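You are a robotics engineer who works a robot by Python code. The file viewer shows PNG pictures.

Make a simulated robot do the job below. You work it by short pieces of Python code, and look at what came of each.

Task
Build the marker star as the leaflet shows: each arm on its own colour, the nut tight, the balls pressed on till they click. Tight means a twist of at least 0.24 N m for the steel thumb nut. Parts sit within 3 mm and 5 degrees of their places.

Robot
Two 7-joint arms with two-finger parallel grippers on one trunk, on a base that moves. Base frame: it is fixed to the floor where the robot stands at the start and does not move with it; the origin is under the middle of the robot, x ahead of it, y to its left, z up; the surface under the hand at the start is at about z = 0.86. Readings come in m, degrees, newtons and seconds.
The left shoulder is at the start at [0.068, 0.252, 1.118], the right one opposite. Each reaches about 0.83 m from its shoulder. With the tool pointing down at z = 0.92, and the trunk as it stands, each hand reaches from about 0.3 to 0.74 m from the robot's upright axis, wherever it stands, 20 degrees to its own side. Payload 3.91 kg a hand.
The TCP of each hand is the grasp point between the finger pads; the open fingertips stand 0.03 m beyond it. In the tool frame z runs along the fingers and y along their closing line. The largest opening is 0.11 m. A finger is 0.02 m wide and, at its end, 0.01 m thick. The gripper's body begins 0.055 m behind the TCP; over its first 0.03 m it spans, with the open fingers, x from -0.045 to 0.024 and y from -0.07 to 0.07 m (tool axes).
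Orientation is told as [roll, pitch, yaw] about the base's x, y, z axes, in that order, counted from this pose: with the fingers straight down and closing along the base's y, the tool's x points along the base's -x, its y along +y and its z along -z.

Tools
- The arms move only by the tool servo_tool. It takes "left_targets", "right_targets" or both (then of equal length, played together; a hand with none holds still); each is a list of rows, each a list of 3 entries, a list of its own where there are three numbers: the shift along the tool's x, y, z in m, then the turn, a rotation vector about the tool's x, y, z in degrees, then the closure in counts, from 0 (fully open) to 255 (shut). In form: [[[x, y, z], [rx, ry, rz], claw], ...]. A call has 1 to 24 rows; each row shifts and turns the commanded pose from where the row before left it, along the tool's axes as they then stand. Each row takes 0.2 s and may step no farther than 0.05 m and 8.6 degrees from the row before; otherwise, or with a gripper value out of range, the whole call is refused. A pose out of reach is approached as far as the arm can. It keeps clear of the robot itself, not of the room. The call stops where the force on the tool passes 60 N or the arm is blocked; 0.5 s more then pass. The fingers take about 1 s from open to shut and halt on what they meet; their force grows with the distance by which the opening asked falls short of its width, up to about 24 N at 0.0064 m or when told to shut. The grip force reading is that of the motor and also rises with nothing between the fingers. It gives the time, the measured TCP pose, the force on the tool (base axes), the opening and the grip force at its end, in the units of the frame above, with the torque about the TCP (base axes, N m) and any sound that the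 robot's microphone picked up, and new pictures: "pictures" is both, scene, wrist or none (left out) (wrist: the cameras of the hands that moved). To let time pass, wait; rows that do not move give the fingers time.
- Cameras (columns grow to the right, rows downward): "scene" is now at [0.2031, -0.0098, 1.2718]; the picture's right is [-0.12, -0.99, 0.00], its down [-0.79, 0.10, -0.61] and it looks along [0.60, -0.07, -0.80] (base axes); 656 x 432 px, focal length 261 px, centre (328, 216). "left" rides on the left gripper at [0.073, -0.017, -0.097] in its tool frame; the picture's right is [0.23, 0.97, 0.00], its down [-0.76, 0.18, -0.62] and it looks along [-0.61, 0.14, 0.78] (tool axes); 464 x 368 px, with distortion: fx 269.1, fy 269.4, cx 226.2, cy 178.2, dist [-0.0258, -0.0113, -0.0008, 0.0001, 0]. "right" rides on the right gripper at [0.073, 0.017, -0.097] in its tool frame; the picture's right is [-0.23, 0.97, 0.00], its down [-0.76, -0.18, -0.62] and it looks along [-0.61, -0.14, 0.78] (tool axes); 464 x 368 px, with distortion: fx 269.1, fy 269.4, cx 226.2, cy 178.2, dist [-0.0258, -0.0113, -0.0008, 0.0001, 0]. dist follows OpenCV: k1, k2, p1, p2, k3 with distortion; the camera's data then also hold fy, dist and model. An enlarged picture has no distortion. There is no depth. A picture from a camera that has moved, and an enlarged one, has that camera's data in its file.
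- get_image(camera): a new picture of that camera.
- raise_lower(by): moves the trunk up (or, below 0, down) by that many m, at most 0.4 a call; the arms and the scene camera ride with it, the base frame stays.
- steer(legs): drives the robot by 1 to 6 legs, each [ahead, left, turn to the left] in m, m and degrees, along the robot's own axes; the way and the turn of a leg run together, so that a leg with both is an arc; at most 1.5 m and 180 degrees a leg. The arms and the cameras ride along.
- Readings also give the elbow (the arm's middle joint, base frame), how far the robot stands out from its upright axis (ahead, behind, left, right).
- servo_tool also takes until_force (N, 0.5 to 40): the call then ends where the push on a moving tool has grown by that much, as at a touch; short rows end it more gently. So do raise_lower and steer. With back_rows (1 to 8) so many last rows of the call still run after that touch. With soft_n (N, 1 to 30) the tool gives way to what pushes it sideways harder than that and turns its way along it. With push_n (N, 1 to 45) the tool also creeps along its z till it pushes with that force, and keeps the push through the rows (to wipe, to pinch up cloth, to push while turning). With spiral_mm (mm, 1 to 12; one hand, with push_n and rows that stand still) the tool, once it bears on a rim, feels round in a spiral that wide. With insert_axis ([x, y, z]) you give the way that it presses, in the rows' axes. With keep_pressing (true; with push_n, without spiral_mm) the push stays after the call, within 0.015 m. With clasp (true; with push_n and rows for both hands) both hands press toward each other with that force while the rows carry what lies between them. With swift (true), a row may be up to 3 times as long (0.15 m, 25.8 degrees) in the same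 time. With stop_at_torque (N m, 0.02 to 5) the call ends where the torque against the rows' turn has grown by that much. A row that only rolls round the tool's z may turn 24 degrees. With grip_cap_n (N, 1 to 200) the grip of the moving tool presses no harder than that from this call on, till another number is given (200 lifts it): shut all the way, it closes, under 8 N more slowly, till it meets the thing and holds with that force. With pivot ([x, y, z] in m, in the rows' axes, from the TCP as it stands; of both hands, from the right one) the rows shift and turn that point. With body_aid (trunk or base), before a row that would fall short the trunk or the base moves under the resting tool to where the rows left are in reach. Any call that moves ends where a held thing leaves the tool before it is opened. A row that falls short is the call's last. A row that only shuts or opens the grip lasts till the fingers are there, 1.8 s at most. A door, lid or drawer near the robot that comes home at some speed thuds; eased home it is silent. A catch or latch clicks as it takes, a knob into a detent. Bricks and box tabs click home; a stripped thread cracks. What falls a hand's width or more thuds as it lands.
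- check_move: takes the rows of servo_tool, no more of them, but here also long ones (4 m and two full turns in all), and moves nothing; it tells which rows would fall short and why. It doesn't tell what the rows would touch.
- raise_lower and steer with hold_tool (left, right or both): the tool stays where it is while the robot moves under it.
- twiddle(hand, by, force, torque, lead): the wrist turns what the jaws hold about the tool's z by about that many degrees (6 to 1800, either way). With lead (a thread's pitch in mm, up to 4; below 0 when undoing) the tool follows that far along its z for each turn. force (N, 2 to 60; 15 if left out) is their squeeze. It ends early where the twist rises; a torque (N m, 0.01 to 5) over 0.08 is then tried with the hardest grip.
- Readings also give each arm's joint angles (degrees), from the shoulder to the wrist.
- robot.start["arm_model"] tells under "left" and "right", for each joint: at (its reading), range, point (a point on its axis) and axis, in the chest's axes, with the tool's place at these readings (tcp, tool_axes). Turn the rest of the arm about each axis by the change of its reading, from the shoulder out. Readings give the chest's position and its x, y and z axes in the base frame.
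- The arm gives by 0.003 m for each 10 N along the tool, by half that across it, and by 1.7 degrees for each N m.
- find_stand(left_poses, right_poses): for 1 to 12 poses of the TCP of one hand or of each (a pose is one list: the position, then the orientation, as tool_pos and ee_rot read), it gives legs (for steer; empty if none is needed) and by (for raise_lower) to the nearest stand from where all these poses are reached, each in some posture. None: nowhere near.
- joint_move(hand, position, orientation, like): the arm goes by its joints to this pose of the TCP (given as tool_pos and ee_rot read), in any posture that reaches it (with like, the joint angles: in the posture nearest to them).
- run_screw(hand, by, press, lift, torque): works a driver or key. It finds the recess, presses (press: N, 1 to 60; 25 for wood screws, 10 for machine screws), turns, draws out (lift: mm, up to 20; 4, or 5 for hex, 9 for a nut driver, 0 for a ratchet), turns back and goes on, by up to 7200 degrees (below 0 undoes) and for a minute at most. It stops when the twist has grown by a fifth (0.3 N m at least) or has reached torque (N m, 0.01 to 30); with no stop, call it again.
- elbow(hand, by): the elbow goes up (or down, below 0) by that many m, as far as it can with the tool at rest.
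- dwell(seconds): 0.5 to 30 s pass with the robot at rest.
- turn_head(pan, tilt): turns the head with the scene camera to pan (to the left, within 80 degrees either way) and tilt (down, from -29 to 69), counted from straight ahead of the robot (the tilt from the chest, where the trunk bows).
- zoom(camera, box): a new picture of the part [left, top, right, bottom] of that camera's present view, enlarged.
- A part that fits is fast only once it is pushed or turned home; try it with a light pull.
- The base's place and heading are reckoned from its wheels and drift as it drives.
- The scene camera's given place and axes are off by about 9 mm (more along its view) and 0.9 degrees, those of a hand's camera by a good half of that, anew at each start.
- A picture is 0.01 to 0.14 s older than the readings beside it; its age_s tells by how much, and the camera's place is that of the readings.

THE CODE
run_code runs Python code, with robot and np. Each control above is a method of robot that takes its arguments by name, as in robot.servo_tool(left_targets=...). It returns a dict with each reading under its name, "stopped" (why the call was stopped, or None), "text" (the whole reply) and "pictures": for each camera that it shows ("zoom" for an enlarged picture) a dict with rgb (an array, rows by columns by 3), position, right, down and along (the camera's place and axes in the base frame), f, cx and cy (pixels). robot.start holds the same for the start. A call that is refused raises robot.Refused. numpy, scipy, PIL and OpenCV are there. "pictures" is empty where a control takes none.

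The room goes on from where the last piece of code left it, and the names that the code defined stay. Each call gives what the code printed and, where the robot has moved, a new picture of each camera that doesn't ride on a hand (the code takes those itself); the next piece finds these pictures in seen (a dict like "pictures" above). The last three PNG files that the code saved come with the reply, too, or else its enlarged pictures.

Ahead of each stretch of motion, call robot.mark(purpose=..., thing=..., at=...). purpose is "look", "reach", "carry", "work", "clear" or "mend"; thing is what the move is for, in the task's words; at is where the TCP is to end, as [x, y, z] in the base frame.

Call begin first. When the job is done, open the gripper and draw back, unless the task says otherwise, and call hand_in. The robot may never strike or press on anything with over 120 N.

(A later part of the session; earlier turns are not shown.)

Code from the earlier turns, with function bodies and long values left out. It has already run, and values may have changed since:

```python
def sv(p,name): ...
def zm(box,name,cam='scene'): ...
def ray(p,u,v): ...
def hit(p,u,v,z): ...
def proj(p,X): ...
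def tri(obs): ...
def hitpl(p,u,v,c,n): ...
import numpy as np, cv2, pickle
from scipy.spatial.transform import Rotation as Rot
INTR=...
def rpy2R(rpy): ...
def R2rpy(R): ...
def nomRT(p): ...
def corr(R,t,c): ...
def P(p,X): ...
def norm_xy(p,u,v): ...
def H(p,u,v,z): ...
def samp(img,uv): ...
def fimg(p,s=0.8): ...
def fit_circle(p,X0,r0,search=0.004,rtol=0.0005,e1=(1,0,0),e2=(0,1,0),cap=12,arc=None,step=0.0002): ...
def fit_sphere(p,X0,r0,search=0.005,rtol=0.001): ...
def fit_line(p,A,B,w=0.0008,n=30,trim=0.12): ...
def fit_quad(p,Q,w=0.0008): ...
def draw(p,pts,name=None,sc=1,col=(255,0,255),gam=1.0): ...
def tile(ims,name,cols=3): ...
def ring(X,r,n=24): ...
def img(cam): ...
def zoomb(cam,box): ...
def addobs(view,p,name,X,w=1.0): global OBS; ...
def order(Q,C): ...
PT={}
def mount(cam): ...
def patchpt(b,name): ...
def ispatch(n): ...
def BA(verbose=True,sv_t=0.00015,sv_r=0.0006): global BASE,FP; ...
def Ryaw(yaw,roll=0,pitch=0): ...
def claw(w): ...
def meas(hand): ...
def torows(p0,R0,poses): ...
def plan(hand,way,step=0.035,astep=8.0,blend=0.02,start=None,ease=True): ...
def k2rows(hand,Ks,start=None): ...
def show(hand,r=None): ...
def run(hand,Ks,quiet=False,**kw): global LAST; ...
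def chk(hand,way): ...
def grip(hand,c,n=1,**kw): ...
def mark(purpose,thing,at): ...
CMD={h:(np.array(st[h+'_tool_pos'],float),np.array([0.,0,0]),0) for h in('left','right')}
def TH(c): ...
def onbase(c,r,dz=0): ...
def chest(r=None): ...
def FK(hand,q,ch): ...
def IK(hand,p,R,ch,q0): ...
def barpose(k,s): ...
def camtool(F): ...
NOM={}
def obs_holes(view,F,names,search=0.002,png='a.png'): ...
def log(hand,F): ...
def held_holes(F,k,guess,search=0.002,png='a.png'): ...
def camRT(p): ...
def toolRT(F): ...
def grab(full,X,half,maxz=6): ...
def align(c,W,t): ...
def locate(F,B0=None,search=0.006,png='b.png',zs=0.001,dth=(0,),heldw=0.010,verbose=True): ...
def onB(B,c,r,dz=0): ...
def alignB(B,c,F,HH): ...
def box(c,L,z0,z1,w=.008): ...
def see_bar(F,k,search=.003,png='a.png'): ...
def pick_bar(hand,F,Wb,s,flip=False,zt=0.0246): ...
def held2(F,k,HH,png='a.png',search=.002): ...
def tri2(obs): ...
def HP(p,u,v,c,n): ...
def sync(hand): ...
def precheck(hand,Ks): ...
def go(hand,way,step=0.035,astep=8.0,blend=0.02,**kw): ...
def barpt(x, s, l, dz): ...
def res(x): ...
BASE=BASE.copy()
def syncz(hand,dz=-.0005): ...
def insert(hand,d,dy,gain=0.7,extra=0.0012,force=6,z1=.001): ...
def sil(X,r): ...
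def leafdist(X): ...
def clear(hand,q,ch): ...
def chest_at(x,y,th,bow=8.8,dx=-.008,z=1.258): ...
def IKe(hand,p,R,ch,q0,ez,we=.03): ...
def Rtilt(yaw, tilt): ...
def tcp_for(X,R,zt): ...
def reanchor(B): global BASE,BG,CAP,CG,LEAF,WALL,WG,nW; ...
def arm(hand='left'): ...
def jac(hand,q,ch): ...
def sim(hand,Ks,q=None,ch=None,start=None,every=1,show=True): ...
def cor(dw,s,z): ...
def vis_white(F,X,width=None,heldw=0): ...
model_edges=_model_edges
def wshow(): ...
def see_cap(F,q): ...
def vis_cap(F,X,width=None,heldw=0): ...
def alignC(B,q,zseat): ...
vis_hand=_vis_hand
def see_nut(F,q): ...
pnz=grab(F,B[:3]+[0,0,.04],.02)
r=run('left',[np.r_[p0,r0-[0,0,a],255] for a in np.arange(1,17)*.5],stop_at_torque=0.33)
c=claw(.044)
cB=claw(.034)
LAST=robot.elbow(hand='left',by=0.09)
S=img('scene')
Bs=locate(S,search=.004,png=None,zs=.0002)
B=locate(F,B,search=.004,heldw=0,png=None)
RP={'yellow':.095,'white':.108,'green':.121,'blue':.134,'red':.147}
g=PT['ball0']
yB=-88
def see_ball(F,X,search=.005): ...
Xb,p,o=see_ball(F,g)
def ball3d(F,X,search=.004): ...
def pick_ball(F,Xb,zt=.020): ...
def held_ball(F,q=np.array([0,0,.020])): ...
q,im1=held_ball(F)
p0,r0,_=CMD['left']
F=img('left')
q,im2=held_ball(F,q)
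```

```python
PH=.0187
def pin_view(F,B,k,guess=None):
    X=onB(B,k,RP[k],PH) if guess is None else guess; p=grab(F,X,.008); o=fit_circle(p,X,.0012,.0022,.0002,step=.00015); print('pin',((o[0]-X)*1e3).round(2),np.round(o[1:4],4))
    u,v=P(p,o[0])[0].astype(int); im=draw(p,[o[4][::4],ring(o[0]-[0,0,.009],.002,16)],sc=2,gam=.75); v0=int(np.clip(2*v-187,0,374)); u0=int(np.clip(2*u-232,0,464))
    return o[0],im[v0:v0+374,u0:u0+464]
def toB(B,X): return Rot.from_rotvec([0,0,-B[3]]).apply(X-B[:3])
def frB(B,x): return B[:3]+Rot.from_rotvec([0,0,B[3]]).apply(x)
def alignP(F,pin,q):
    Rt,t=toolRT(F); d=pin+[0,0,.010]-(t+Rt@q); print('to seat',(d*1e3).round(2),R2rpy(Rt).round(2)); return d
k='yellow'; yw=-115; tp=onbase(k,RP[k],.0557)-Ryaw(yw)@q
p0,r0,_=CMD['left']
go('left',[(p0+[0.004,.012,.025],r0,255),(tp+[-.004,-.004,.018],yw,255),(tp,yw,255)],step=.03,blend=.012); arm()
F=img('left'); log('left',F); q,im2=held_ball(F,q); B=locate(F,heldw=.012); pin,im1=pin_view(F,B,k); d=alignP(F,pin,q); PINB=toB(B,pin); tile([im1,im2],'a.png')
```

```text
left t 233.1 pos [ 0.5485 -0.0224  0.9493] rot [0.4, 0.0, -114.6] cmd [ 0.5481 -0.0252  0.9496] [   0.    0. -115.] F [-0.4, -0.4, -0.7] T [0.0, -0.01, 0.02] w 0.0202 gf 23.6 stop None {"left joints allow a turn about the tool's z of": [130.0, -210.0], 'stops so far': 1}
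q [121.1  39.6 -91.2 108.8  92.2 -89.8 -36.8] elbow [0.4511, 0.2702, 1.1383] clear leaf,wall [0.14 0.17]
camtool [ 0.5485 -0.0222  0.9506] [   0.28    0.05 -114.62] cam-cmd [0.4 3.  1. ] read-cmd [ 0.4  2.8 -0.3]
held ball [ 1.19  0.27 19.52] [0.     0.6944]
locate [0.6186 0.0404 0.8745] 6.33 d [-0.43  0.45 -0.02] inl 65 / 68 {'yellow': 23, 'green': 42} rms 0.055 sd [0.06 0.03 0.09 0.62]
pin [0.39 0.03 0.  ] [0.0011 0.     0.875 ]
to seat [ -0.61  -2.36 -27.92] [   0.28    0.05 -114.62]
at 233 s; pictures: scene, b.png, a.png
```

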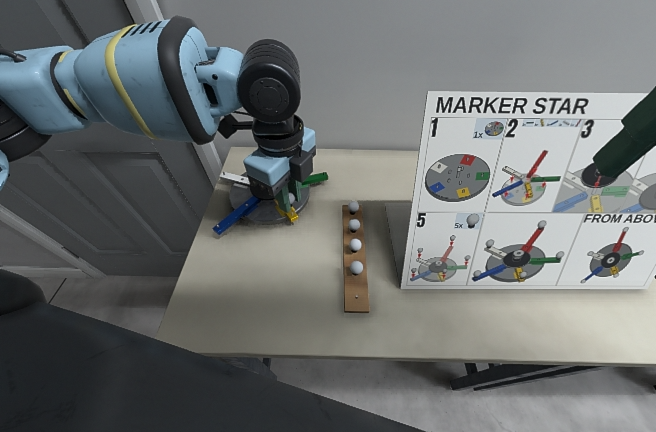

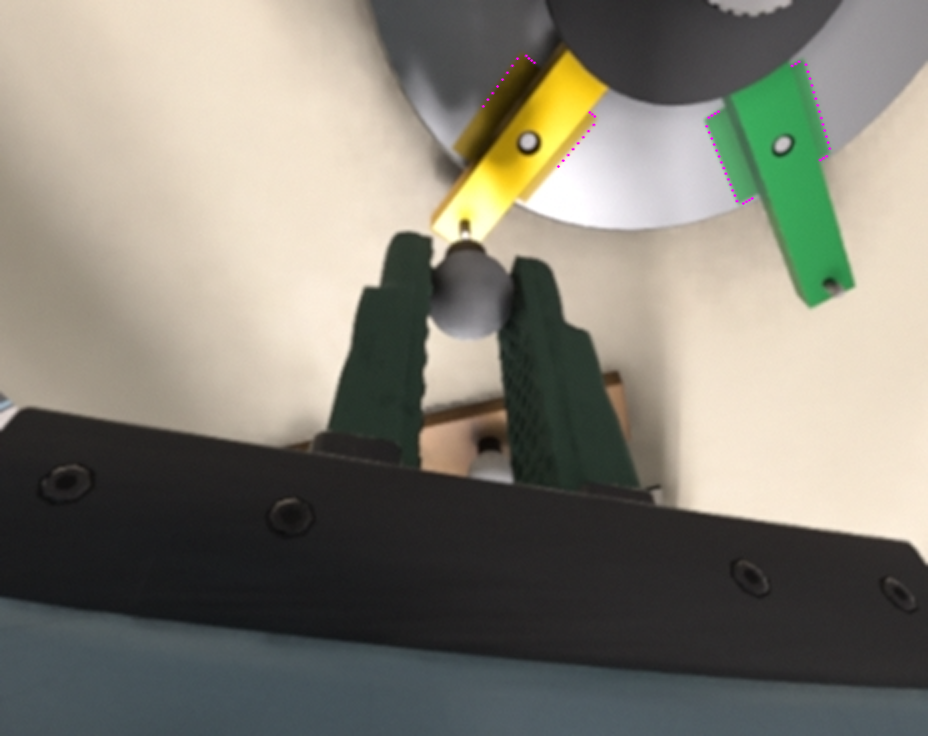

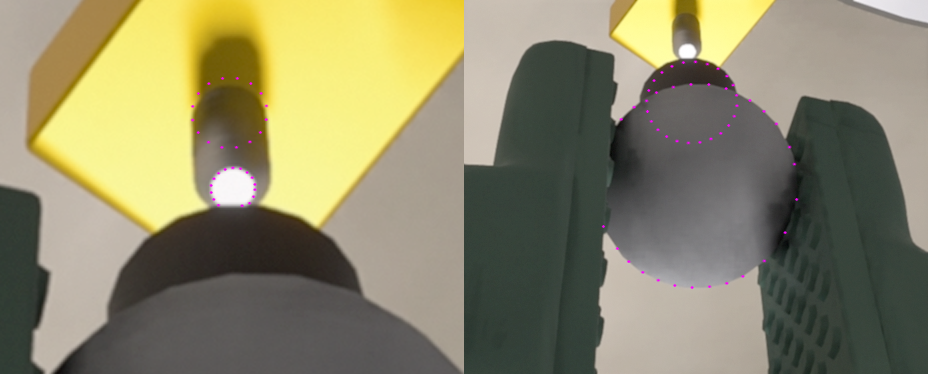

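```python
PH=.0177
def pin_view(F,B,k,guess=None):
    X=onB(B,k,RP[k],PH) if guess is None else guess; p=grab(F,X,.008); o=fit_circle(p,X,.0011,.0022,.0001,step=.00015); print('pin',((o[0]-X)*1e3).round(2),np.round(o[1:4],4))
    u,v=P(p,o[0])[0].astype(int); im=draw(p,[o[4][::4],ring(o[0]-[0,0,.008],.002,16)],sc=2,gam=.75); v0=int(np.clip(2*v-187,0,374)); u0=int(np.clip(2*u-232,0,464))
    return o[0],im[v0:v0+374,u0:u0+464]
def alignP(F,pin,q):
    Rt,t=toolRT(F); d=pin+[0,0,.011]-(t+Rt@q); print('to seat',(d*1e3).round(2),R2rpy(Rt).round(2)); return d
pin,im1=pin_view(F,B,k); d=alignP(F,pin,q); PINB=toB(B,pin)
p0,r0,_=CMD['left']
go('left',[(p0+d+[0,0,.016],r0,255),(p0+d+[0,0,.0102],r0,255)],step=0.006,blend=.003)
F=img('left'); log('left',F); B=locate(F,B,search=.003,heldw=.012); d=alignP(F,frB(B,PINB),q)
def sview(k,half=.012):
    S=img('scene'); X=onbase(k,RP[k],.022); p=grab(S,X,half); u,v=P(p,X)[0].astype(int); return draw(p,[],sc=3,gam=.7)[3*v-187:3*v+187,3*u-232:3*u+232]
tile([im1,sview(k)],'a.png')
```

```text
pin [ 0.32 -0.46  0.  ] [0.0011 0.     0.875 ]
to seat [ -0.68  -2.85 -27.92] [   0.28    0.05 -114.62]
left t 234.5 pos [ 0.5472 -0.0291  0.9322] rot [0.4, 0.0, -114.6] cmd [ 0.5474 -0.028   0.9319] [   0.    0. -115.] F [-0.1, 0.3, -0.2] T [-0.01, 0.01, 0.02] w 0.0202 gf 24.4 stop None {"left joints allow a turn about the tool's z of": [130.0, -210.0], 'stops so far': 1}
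camtool [ 0.5462 -0.0285  0.9323] [   0.33    0.1  -114.59] cam-cmd [-1.2 -0.5  0.4] read-cmd [-0.2 -1.1  0.3]
locate [0.6177 0.0395 0.8739] 6.29 d [-1.27 -0.41 -0.56] inl 69 / 86 {'white': 0, 'yellow': 29, 'green': 40} rms 0.057 sd [0.06 0.03 0.08 0.65]
to seat [  0.76   2.72 -10.13] [   0.33    0.1  -114.59]
at 235 s; pictures: scene, b.png, a.png
```

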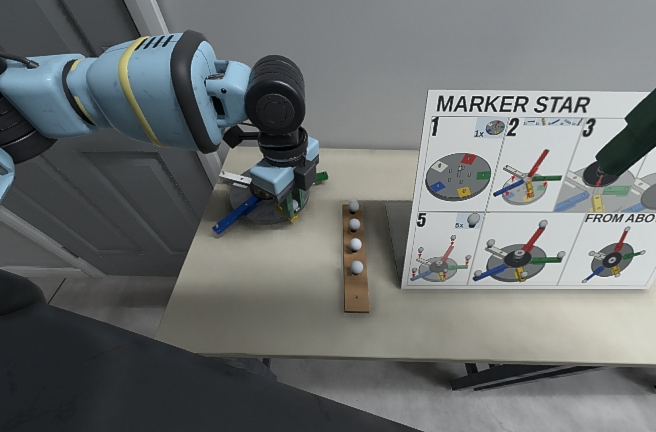

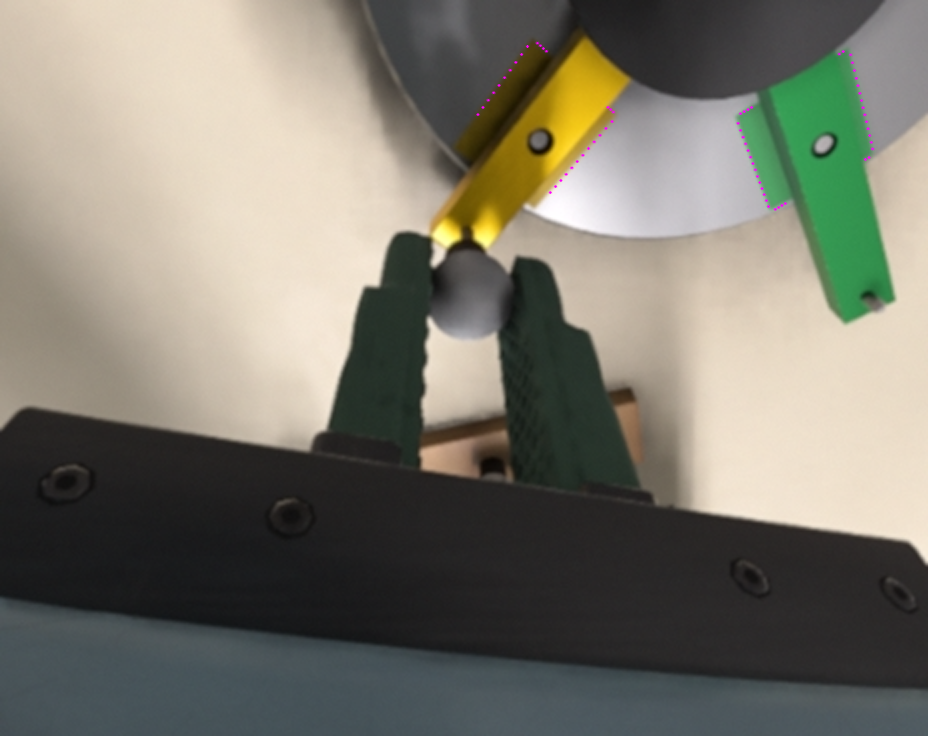

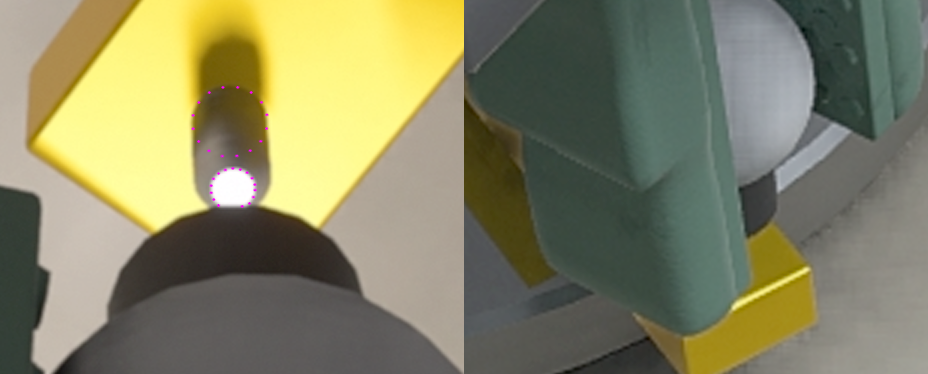

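```python
p0,r0,_=CMD['left']; p1=p0+[d[0]*.55,d[1]*.55,-.0007]
run('left',[np.r_[(p0+p1)/2,r0,255],np.r_[p1,r0,255]])
F=img('left'); log('left',F); B=locate(F,B,search=.003,heldw=.012); d=alignP(F,frB(B,PINB),q)
```

```text
left t 235.0 pos [ 0.5465 -0.0263  0.9323] rot [0.4, 0.0, -114.6] cmd [ 0.5478 -0.0265  0.9312] [   0.    0. -115.] F [-0.2, -0.6, -0.2] T [0.02, -0.03, -0.03] w 0.0202 gf 23.8 stop None {"left joints allow a turn about the tool's z of": [130.0, -210.0], 'stops so far': 1}
camtool [ 0.5472 -0.0274  0.9323] [   0.43    0.03 -114.55] cam-cmd [-0.6 -0.9  1.1] read-cmd [-1.3  0.2  1.1]
locate [0.619  0.0395 0.874 ] 6.32 d [-0.03 -0.42 -0.48] inl 66 / 82 {'white': 0, 'yellow': 26, 'green': 40} rms 0.055 sd [0.06 0.03 0.08 0.63]
to seat [  0.96   1.6  -10.05] [   0.43    0.03 -114.55]
at 235 s; pictures: scene, b.png
```

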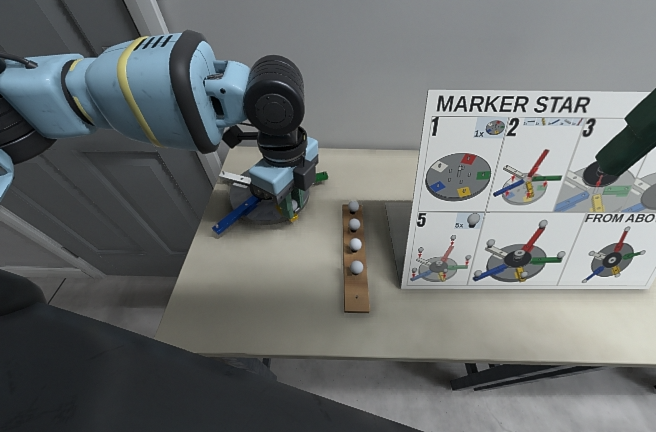

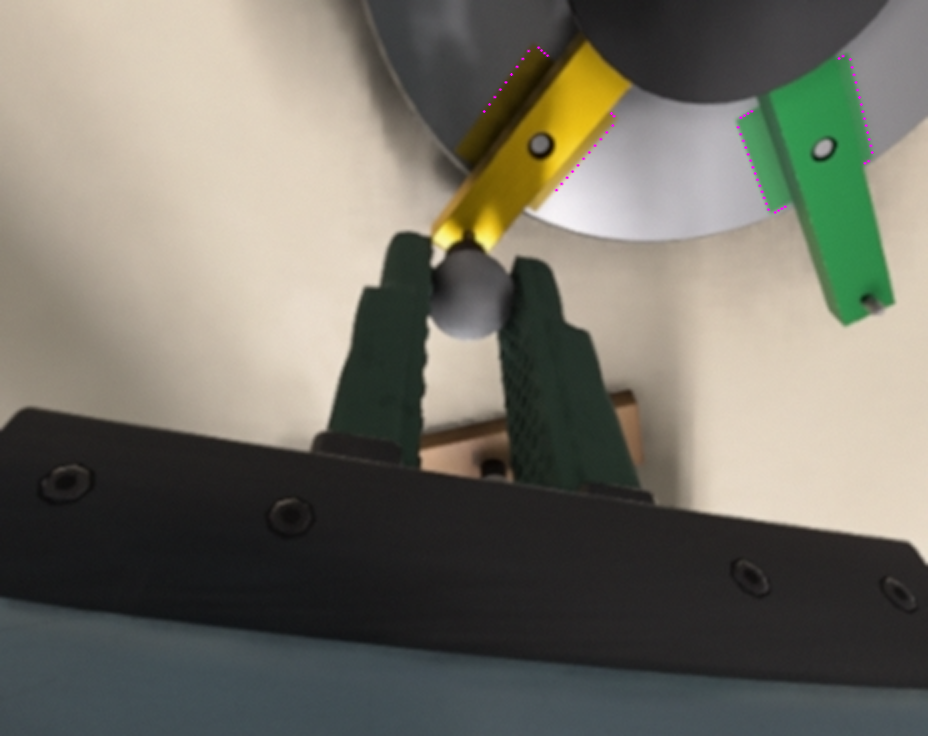

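```python
p0,r0,_=CMD['left']; p1=p0+[d[0]*.85,d[1]*.9,-.0012]
run('left',[np.r_[(p0+p1)/2,r0,255],np.r_[p1,r0,255]])
F=img('left'); log('left',F); B=locate(F,B,search=.003,heldw=.012); d=alignP(F,frB(B,PINB),q)
if np.linalg.norm(d[:2])<.0011:
    r=insert('left',d,0,gain=.6,z1=.0008,force=14,extra=.004); print(r['text'][-300:])
    F=img('left'); log('left',F); q2,im2=held_ball(F,q); B=locate(F,B,search=.003,heldw=.012); d=alignP(F,frB(B,PINB),q2); tile([im2,sview(k)],'a.png')
```

```text
left t 235.7 pos [ 0.548  -0.0264  0.9303] rot [0.4, 0.0, -114.6] cmd [ 0.5486 -0.0251  0.93  ] [   0.    0. -115.] F [-1.1, 0.1, -0.9] T [0.02, -0.03, 0.01] w 0.0202 gf 23.8 stop None {"left joints allow a turn about the tool's z of": [130.0, -210.0], 'stops so far': 1}
camtool [ 0.5496 -0.026   0.9304] [   0.28   -0.04 -114.66] cam-cmd [ 1.  -0.9  0.4] read-cmd [-0.6 -1.3  0.3]
locate [0.6195 0.0389 0.8741] 6.22 d [ 0.47 -0.98 -0.44] inl 65 / 81 {'white': 0, 'yellow': 25, 'green': 40} rms 0.064 sd [0.06 0.03 0.09 0.66]
to seat [-0.98 -0.28 -8.16] [   0.28   -0.04 -114.66]
left t 237.1 pos [ 0.5477 -0.0265  0.9219] rot [0.8, 0.2, -114.7] cmd [ 0.5481 -0.0252  0.9179] [   0.    0. -115.] F [2.0, 1.8, 6.9] T [-0.01, -0.14, -0.01] w 0.0202 gf 24.4 stop None {"left joints allow a turn about the tool's z of": [130.0, -210.0], 'heard': 'snap', 'stops so far': 1}
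down, up): [-0.386, 0.128]
robot x, y, heading: [0.0461, -0.1141, -8.8]
stands out: [0.54, 0.296, 0.503, 0.529]
chest position: [0.0967, -0.1216, 1.131]
chest axes: [[0.8727, -0.1318, -0.4702], [0.1493, 0.9888, 0.0], [0.4649, -0.0702, 0.8826]]
head pan, tilt: [15.1, 51.9]
heard: snap
stops so far: 1
camtool [ 0.5467 -0.0268  0.9222] [   0.57    0.1  -114.46] cam-cmd [-1.4 -1.6  4.4] read-cmd [-0.4 -1.3  4. ]
held ball [ 1.21  0.25 19.48] [0.     0.6944]
locate [0.6172 0.0388 0.8737] 6.44 d [-1.85 -1.14 -0.78] inl 68 / 82 {'white': 0, 'yellow': 28, 'green': 40} rms 0.072 sd [0.07 0.04 0.09 0.71]
to seat [-0.25  0.11 -0.36] [   0.57    0.1  -114.46]
at 237 s; pictures: scene, b.png, a.png
```

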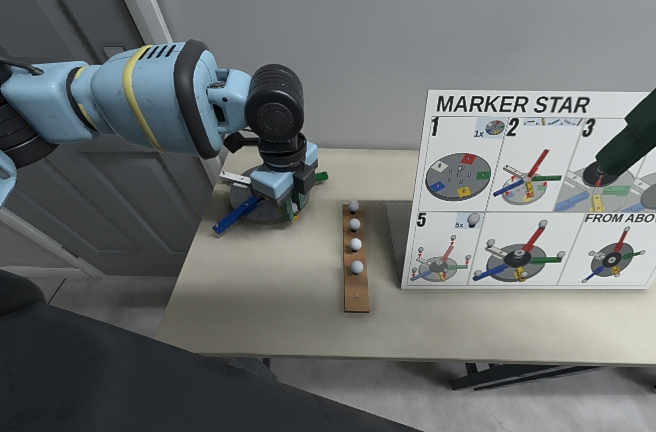

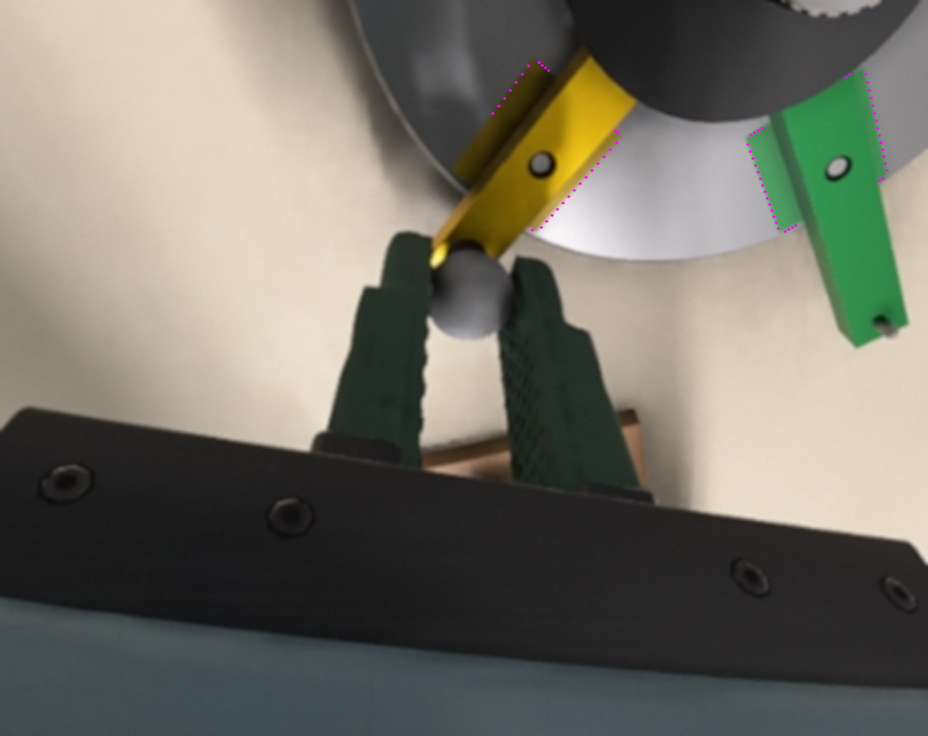

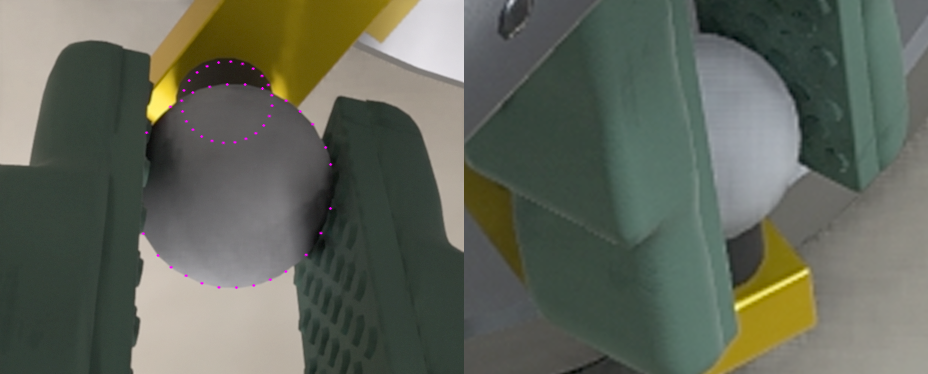

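```python
def tug(up):
    p0,r0,_=CMD['left']; p1=p0+[0,0,up]
    mark('work',f'ball on the {k} arm',p1)
    return run('left',[np.r_[p0+[0,0,up*.6],r0,255]]+[np.r_[p1,r0,255]]*3)
r=tug(.005)
F=img('left'); q2,im2=held_ball(F,q); B=locate(F,B,search=.003,heldw=.012,png=None); d=alignP(F,frB(B,PINB),q2); tile([im2,sview(k)],'a.png')
```

```text
left t 238.0 pos [ 0.548  -0.0266  0.922 ] rot [0.2, -0.1, -114.4] cmd [ 0.5481 -0.0252  0.9229] [   0.    0. -115.] F [-1.8, 1.8, -2.4] T [0.0, -0.11, 0.01] w 0.0202 gf 23.7 stop None {'left_mean force': [-1.12, 1.32, -1.86], 'right_mean force': [-0.09, -0.28, -0.71], "left joints allow a turn about the tool's z of": [130.0, -210.0], 'stops so far': 1}
held ball [ 1.21  0.25 19.48] [0.     0.6944]
locate [0.6184 0.0396 0.8738] 6.32 d [-0.56 -0.3  -0.74] inl 66 / 82 {'white': 0, 'yellow': 26, 'green': 40} rms 0.064 sd [0.06 0.03 0.09 0.65]
to seat [-0.4   0.24 -0.18] [   0.38   -0.08 -114.54]
at 238 s; pictures: scene, a.png
```

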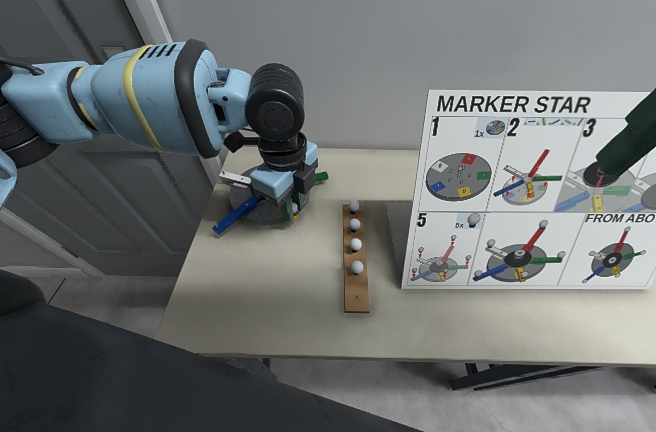

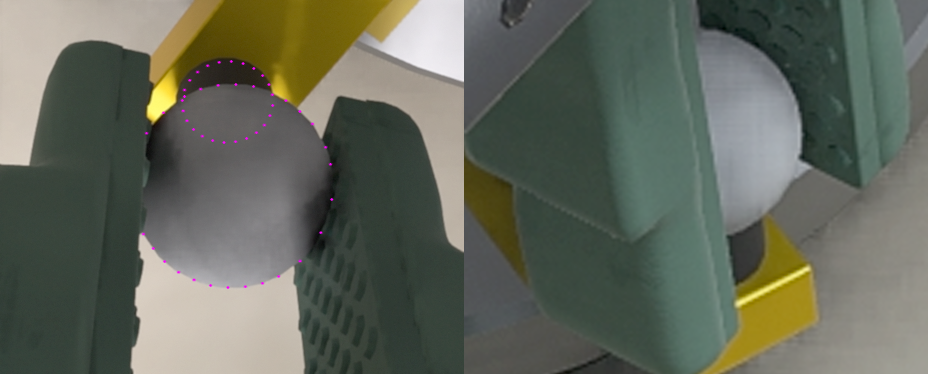

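```python
def fakeF(t,Rt):
    R=Rt@NOM['left'][0]; f=dict(INTR['left']); f.update(cam='left',position=t+Rt@NOM['left'][1],right=R[:,0],down=R[:,1],along=R[:,2]); return f
E,N=model_edges(); kk=np.round(np.arctan2(E[:,1],E[:,0])/(2*np.pi/5)).astype(int)%5; XE=frB(BASE,np.c_[E,0*E[:,0]])
for k_ in('white','blue','green'):
    print(k_,{y:np.bincount(kk[vis_hand(fakeF(onbase(k_,RP[k_],.058),Ryaw(y)),XE,.02,.012)],minlength=5).tolist() for y in range(-180,61,20)})
def release_to_ball(i,rpy=(0,0,-84)):
    global F,Xb
    p0,r0,_=CMD['left']; g=PT[f'ball{i}']; R=rpy2R(rpy); h=g-R[:,2]*.02
    mark('clear',f'ball on the {k} arm',p0+[0,0,.05]); grip('left',cB,quiet=True)
    mark('reach','next ball',h)
    Ks=plan('left',[(p0+[0,0,.052],r0,cB),(h+[0,.008,.067],np.array(rpy),cB),(h+[0,0,.033],np.array(rpy),cB)],step=.03,blend=.015)
    qs=sim('left',Ks,show=False); cl=np.array([clear('left',q_,chest()) for q_ in qs]).min(0); print('min clear',cl); assert cl[0]>.012
    precheck('left',Ks); run('left',Ks+[Ks[-1]]); arm()
    F=img('left'); log('left',F); Xb,p,o=see_ball(F,g); tile([draw(p,[o[4]]),F['rgb']],'a.png')
release_to_ball(1)
```

```text
white {-180: [44, 22, 0, 44, 20], -160: [44, 4, 11, 5, 44], -140: [44, 1, 0, 0, 22], -120: [20, 0, 6, 0, 0], -100: [0, 0, 44, 0, 0], -80: [6, 1, 44, 0, 0], -60: [0, 17, 44, 23, 0], -40: [21, 30, 44, 0, 20], -20: [44, 37, 13, 0, 15], 0: [44, 40, 0, 0, 0], 20: [44, 44, 0, 11, 0], 40: [29, 33, 0, 6, 3], 60: [0, 29, 0, 6, 9]}
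blue {-180: [7, 0, 30, 22, 9], -160: [13, 0, 44, 28, 0], -140: [0, 6, 44, 44, 0], -120: [0, 22, 44, 41, 25], -100: [23, 36, 27, 0, 33], -80: [44, 44, 3, 0, 0], -60: [0, 34, 8, 0, 0], -40: [0, 0, 7, 1, 0], -20: [0, 0, 0, 26, 0], 0: [0, 0, 22, 44, 0], 20: [0, 9, 38, 31, 7], 40: [11, 33, 44, 18, 0], 60: [0, 44, 44, 0, 0]}
green {-180: [26, 0, 17, 33, 40], -160: [5, 0, 0, 44, 44], -140: [0, 0, 0, 44, 44], -120: [0, 7, 0, 23, 36], -100: [0, 9, 10, 9, 26], -80: [0, 7, 8, 0, 22], -60: [7, 11, 8, 0, 25], -40: [22, 0, 7, 0, 35], -20: [44, 0, 8, 0, 44], 0: [44, 0, 0, 0, 44], 20: [39, 26, 0, 21, 36], 40: [0, 44, 20, 37, 26], 60: [7, 0, 44, 44, 8]}
min clear [0.0485 0.1687]
left t 241.0 pos [ 0.4521 -0.1543  0.94  ] rot [0.0, 0.1, -83.8] cmd [ 0.4511 -0.153   0.94  ] [  0.   0. -84.] F [-1.2, 0.4, 0.4] T [0.01, 0.01, -0.01] w 0.0341 gf 0.0 stop None {"left joints allow a turn about the tool's z of": [190.0, -150.0], 'stops so far': 1}
q [123.3  18.2 -93.9 111.4  93.9 -86.2  17.7] elbow [0.4839, 0.1499, 1.1486] clear leaf,wall [0.046 0.234]
camtool [ 0.4533 -0.1551  0.9412] [ -0.06  -0.04 -83.76] cam-cmd [ 2.2 -2.1  1.3] read-cmd [ 1.  -1.3  0. ]
ball [ 0.4523 -0.155   0.887 ] [ 1.2 -2.   0. ] r 0.01099 [0. 1.]
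at 241 s; pictures: scene, a.png
```

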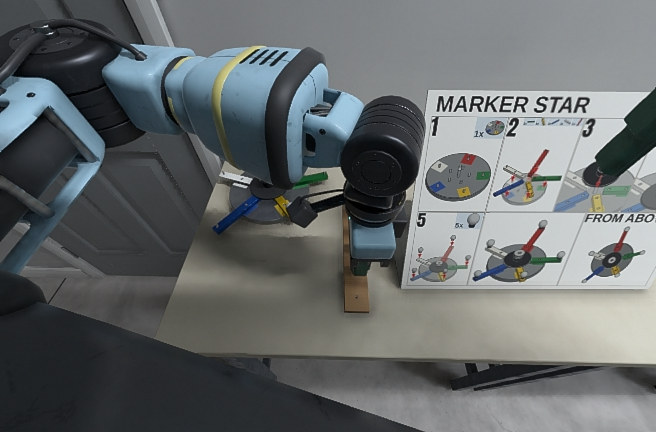

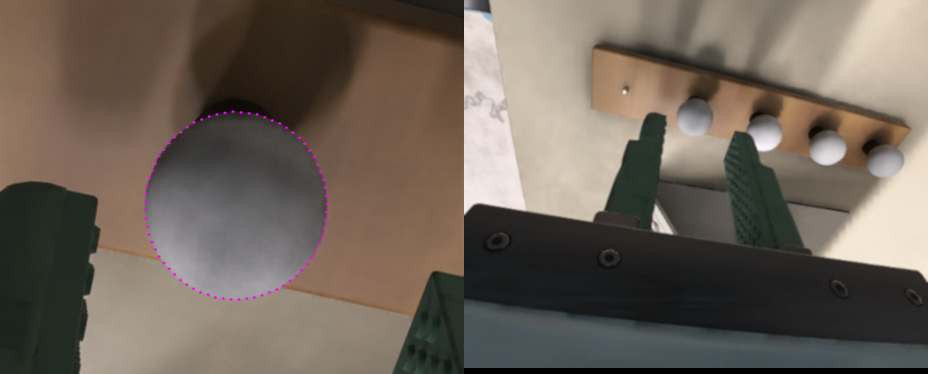

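```python
def fetch(k_,rpy,bias=(0,0,0),hov=.057):
    global F,q,B,pin,d,PINB,k,EST
    k=k_; pick_ball(F,Xb); assert .018<LAST['left_grip_width']<.023
    F=img('left'); q,im0=held_ball(F); rpy=np.array(rpy,float)
    tp=onbase(k,RP[k],hov)-rpy2R(rpy)@q+bias; p0,r0,_=CMD['left']
    mark('carry',f'ball for the {k} arm',tp-[0,0,.028])
    Ks=[np.r_[p0+[0,0,z],r0,255] for z in(.004,.014)]; kk_=Ks[-1]
    Ks+=plan('left',[(p0+[0,.003,.07],r0,255),(p0+[.2*(tp-p0)[0],.05,.078],r0,255),(tp+[0,0,.032],rpy,255),(tp,rpy,255)],step=.03,blend=.015,start=(kk_[:3],kk_[3:6],255))
    qs=sim('left',Ks,show=False); cl=np.array([clear('left',q_,chest()) for q_ in qs]).min(0); print('min clear',cl); assert cl.min()>.010
    precheck('left',Ks); run('left',Ks+[Ks[-1]]); arm()
    F=img('left'); log('left',F); q,im2=held_ball(F,q)
    if k=='red': return
    B=locate(F,heldw=.012); pin,im1=pin_view(F,B,k); d=alignP(F,pin,q); PINB=toB(B,pin); tile([im1,im2],'a.png'); EST=[CMD['left'][0]+d]
fetch('white',(0,0,-20))
```

```text
corr [ -1.    0.1 -34.3]
left t 242.6 pos [ 0.4514 -0.1522  0.9051] rot [-0.1, 0.1, -83.8] cmd [ 0.4501 -0.1529  0.9057] [  0.   0. -84.] F [-0.4, -0.7, 0.8] T [-0.03, -0.02, 0.02] w 0.0205 gf 24.2 stop None {'left_mean force': [0.14, 0.22, -0.07], 'right_mean force': [-0.11, 0.07, -0.11], "left joints allow a turn about the tool's z of": [190.0, -150.0], 'stops so far': 1}
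held ball [-0.73  0.22 19.48] [0.     0.6667]
min clear [0.0397 0.0973]
left t 246.6 pos [0.6393 0.1465 0.9496] rot [0.0, 0.0, -19.8] cmd [0.6399 0.1458 0.951 ] [  0.   0. -20.] F [0.9, -1.0, 0.3] T [0.0, 0.02, -0.03] w 0.0205 gf 24.3 stop None {"left joints allow a turn about the tool's z of": [190.0, -140.0], 'stops so far': 1}
q [123.4  54.8 -94.4  92.3  93.  -89.9  26.2] elbow [0.4055, 0.3443, 1.1408] clear leaf,wall [0.296 0.099]
camtool [0.6402 0.1465 0.9499] [  0.16  -0.07 -19.58] cam-cmd [ 0.3  0.7 -1. ] read-cmd [-0.6  0.7 -1.4]
held ball [-0.81  0.27 19.68] [0.     0.6806]
locate [0.6205 0.042  0.8741] 6.42 d [ 1.45  2.08 -0.35] inl 79 / 112 {'red': 22, 'white': 35, 'blue': 8, 'green': 14} rms 0.054 sd [0.03 0.04 0.07 0.31]
pin [-0.42  0.13  0.  ] [0.0011 0.     0.9028]
to seat [  0.63   1.43 -27.42] [  0.16  -0.07 -19.58]
at 247 s; pictures: scene, b.png, a.png
```

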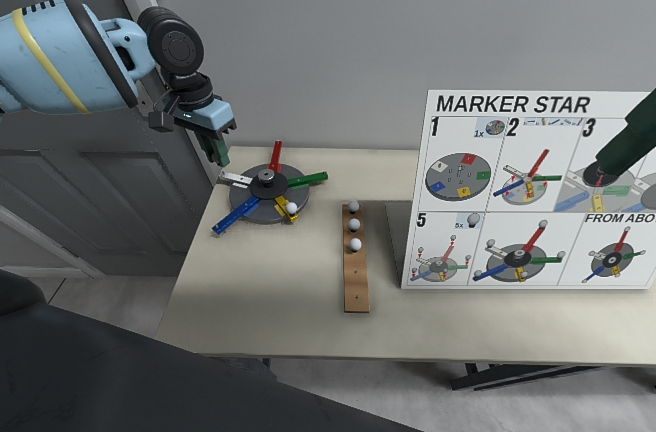

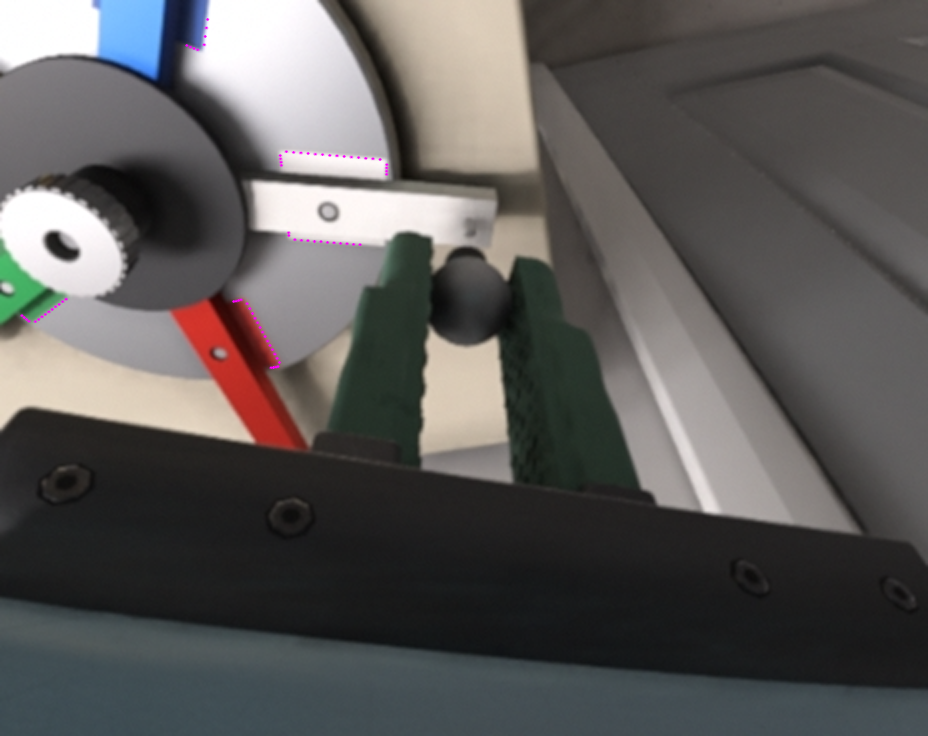

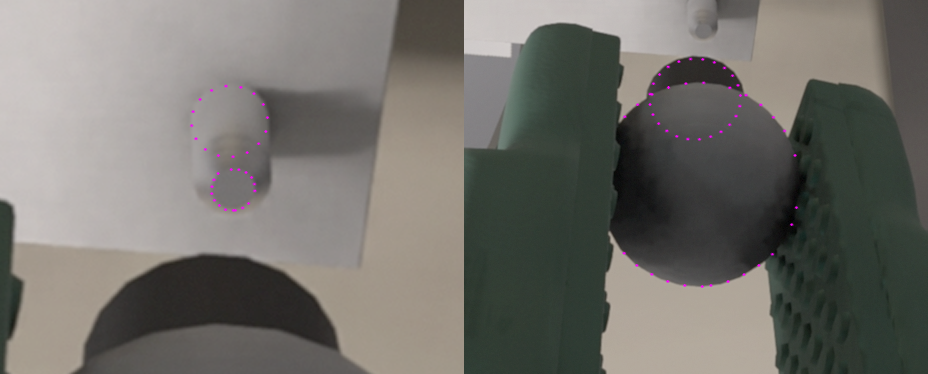

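```python
def measure():
    global F,B,d,q
    F=img('left'); B=locate(F,B,search=.003,heldw=.012); d=alignP(F,frB(B,PINB),q)
def seat(first=True,tol=.0011):
    global q
    p0,r0,_=CMD['left']
    if first:
        dd=d*[.7,.7,1]
        go('left',[(p0+dd+[0,0,.017],r0,255),(p0+dd+[0,0,.0098],r0,255)],step=0.006,blend=.003); measure()
    for it in range(3):
        if np.linalg.norm(d[:2])<tol: break
        p0,r0,_=CMD['left']; p1=p0+[d[0]*.75,d[1]*.75,min(0,d[2]+.0092)]
        run('left',[np.r_[(p0+p1)/2,r0,255],np.r_[p1,r0,255]]); measure()
    else:
        if np.linalg.norm(d[:2])>=tol: return
    mark('work',f'ball on the {k} arm',CMD['left'][0]+d)
    r=insert('left',d,0,gain=.65,z1=.0008,force=14,extra=.004); measure()
    if r.get('heard') and not r['stopped']:
        fz=r['left_force'][2]; tug(float(np.clip((fz+2.2)/1800,.003,.006))); measure()
    q2,im2=held_ball(F,q); tile([im2,sview(k)],'a.png')
seat()
```

```text
left t 247.7 pos [0.6397 0.1478 0.9324] rot [0.1, -0.1, -19.9] cmd [0.6404 0.1468 0.9334] [  0.   0. -20.] F [-0.5, -0.5, -0.2] T [0.0, 0.0, -0.02] w 0.0205 gf 24.0 stop None {"left joints allow a turn about the tool's z of": [190.0, -140.0], 'stops so far': 1}
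locate [0.6195 0.0407 0.8753] 6.28 d [0.46 0.81 0.76] inl 75 / 110 {'red': 26, 'white': 33, 'blue': 10, 'green': 6} rms 0.06 sd [0.04 0.05 0.07 0.34]
to seat [ 0.54 -0.12 -9.78] [  0.02  -0.17 -19.74]
left t 249.2 pos [0.6401 0.1484 0.922 ] rot [0.0, -0.1, -19.7] cmd [0.6407 0.1467 0.9196] [  0.   0. -20.] F [-0.9, 2.8, 6.1] T [0.03, 0.1, 0.0] w 0.0205 gf 24.3 stop None {"left joints allow a turn about the tool's z of": [190.0, -140.0], 'heard': 'snap', 'stops so far': 1}
locate [0.62   0.0416 0.8752] 6.38 d [1.04 1.65 0.69] inl 66 / 103 {'red': 22, 'white': 35, 'blue': 9, 'green': 0} rms 0.052 sd [0.05 0.05 0.07 0.45]
to seat [-0.22 -0.    0.4 ] [  0.1   -0.11 -19.62]
left t 250.1 pos [0.6402 0.1484 0.9221] rot [0.0, 0.0, -19.7] cmd [0.6407 0.1467 0.9242] [  0.   0. -20.] F [-0.2, 3.3, -1.3] T [0.01, 0.02, 0.0] w 0.0205 gf 24.2 stop None {'left_mean force': [-0.02, 2.13, -1.68], 'right_mean force': [0.03, -0.2, 0.88], "left joints allow a turn about the tool's z of": [190.0, -140.0], 'stops so far': 1}
locate [0.6201 0.0416 0.8752] 6.39 d [1.08 1.64 0.65] inl 64 / 102 {'red': 22, 'white': 33, 'blue': 9, 'green': 0} rms 0.053 sd [0.05 0.05 0.07 0.45]
to seat [-0.28  0.01  0.29] [  0.07  -0.01 -19.65]
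held ball [-0.78  0.28 19.65] [0.     0.6667]
at 250 s; pictures: scene, b.png, a.png
```

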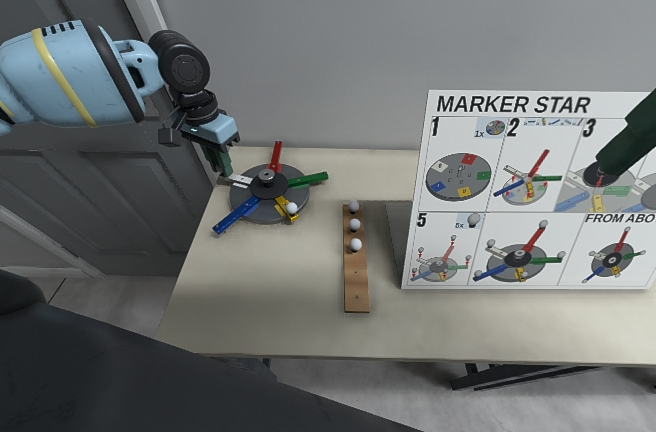

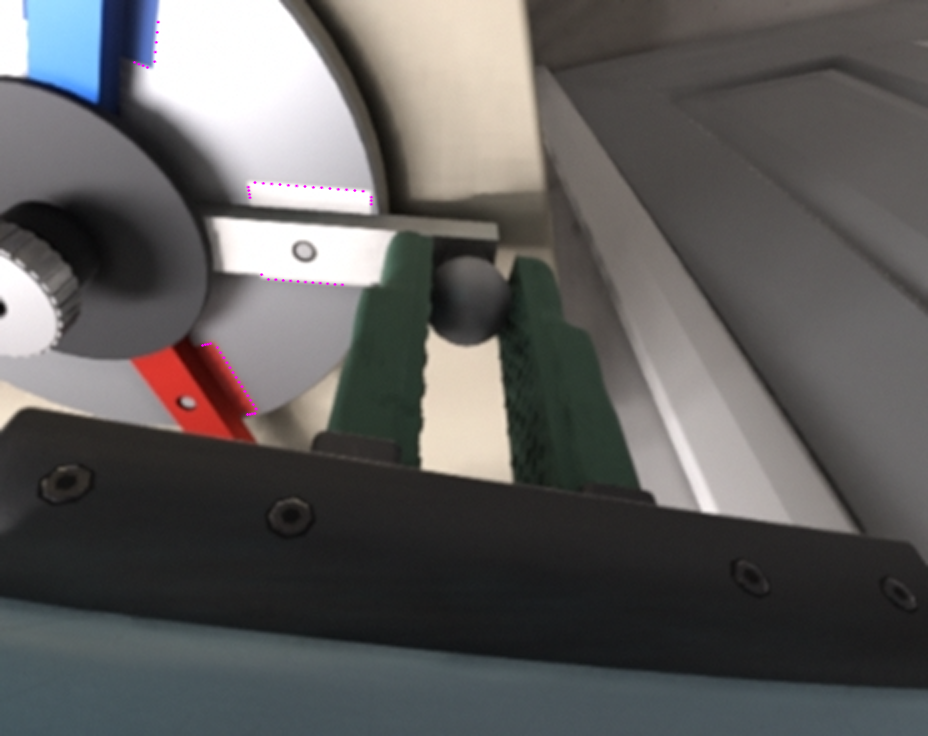

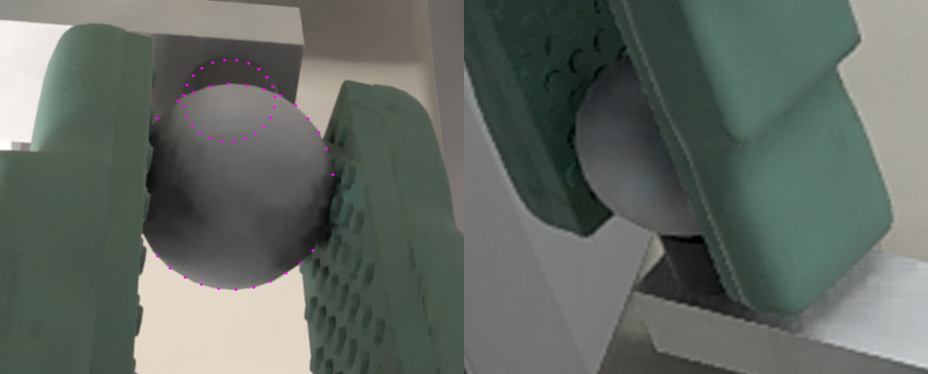

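```python
release_to_ball(2)
assert np.linalg.norm(Xb-PT['ball2'])<.004 and not LAST['stopped']
fetch('blue',(0,0,-128))
```

```text
min clear [0.0285 0.0964]
left t 254.2 pos [ 0.4937 -0.1506  0.9379] rot [0.2, -0.1, -83.7] cmd [ 0.4948 -0.1485  0.94  ] [  0.   0. -84.] F [0.2, -0.1, -1.2] T [0.0, -0.03, -0.03] w 0.0342 gf 0.0 stop None {"left joints allow a turn about the tool's z of": [180.0, -160.0], 'stops so far': 1}
q [122.6  19.2 -94.  104.6  93.3 -86.6  10. ] elbow [0.4855, 0.1593, 1.146] clear leaf,wall [0.026 0.234]
camtool [ 0.4962 -0.1495  0.9374] [  0.13  -0.11 -83.62] cam-cmd [ 1.5 -1.  -2.6] read-cmd [-1.1 -2.1 -2.1]
ball [ 0.4964 -0.1485  0.887 ] [1.6 0.  0. ] r 0.01093 [0.     0.9583]
corr [  0.1   1.  -30.4]
left t 255.8 pos [ 0.496  -0.1487  0.9088] rot [0.2, 0.0, -83.5] cmd [ 0.4949 -0.1475  0.9097] [  0.   0. -84.] F [0.8, 0.0, 0.4] T [0.0, 0.01, -0.01] w 0.0202 gf 23.9 stop None {'left_mean force': [-0.1, -0.38, 0.05], 'right_mean force': [-0.21, -0.06, -0.28], "left joints allow a turn about the tool's z of": [180.0, -160.0], 'stops so far': 1}
held ball [-0.42  0.18 22.25] [0.     0.6667]
min clear [0.0258 0.1891]
left t 259.1 pos [0.5025 0.1059 0.9522] rot [0.1, 0.1, -127.6] cmd [0.5026 0.1065 0.9538] [   0.    0. -128.] F [1.0, 0.4, 0.4] T [0.01, -0.01, 0.0] w 0.0202 gf 24.1 stop None {"left joints allow a turn about the tool's z of": [110.0, -230.0], 'stops so far': 1}
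q [119.7  64.  -88.5 124.7  92.2 -92.  -58.4] elbow [0.3654, 0.3822, 1.1317] clear leaf,wall [0.26  0.189]
camtool [0.5021 0.1055 0.9532] [   0.14    0.05 -127.75] cam-cmd [-0.5 -1.  -0.6] read-cmd [-0.1 -0.6 -1.6]
held ball [-0.49  0.22 22.38] [0.     0.6806]
locate [0.6167 0.0398 0.8741] 6.34 d [-2.27 -0.17 -0.38] inl 92 / 128 {'white': 15, 'blue': 38, 'yellow': 22, 'green': 17} rms 0.072 sd [0.03 0.06 0.09 0.27]
pin [-0.06 -0.36  0.  ] [0.0012 0.     1.    ]
to seat [ -1.79   0.76 -27.99] [   0.14    0.05 -127.75]
at 259 s; pictures: scene, b.png, a.png
```

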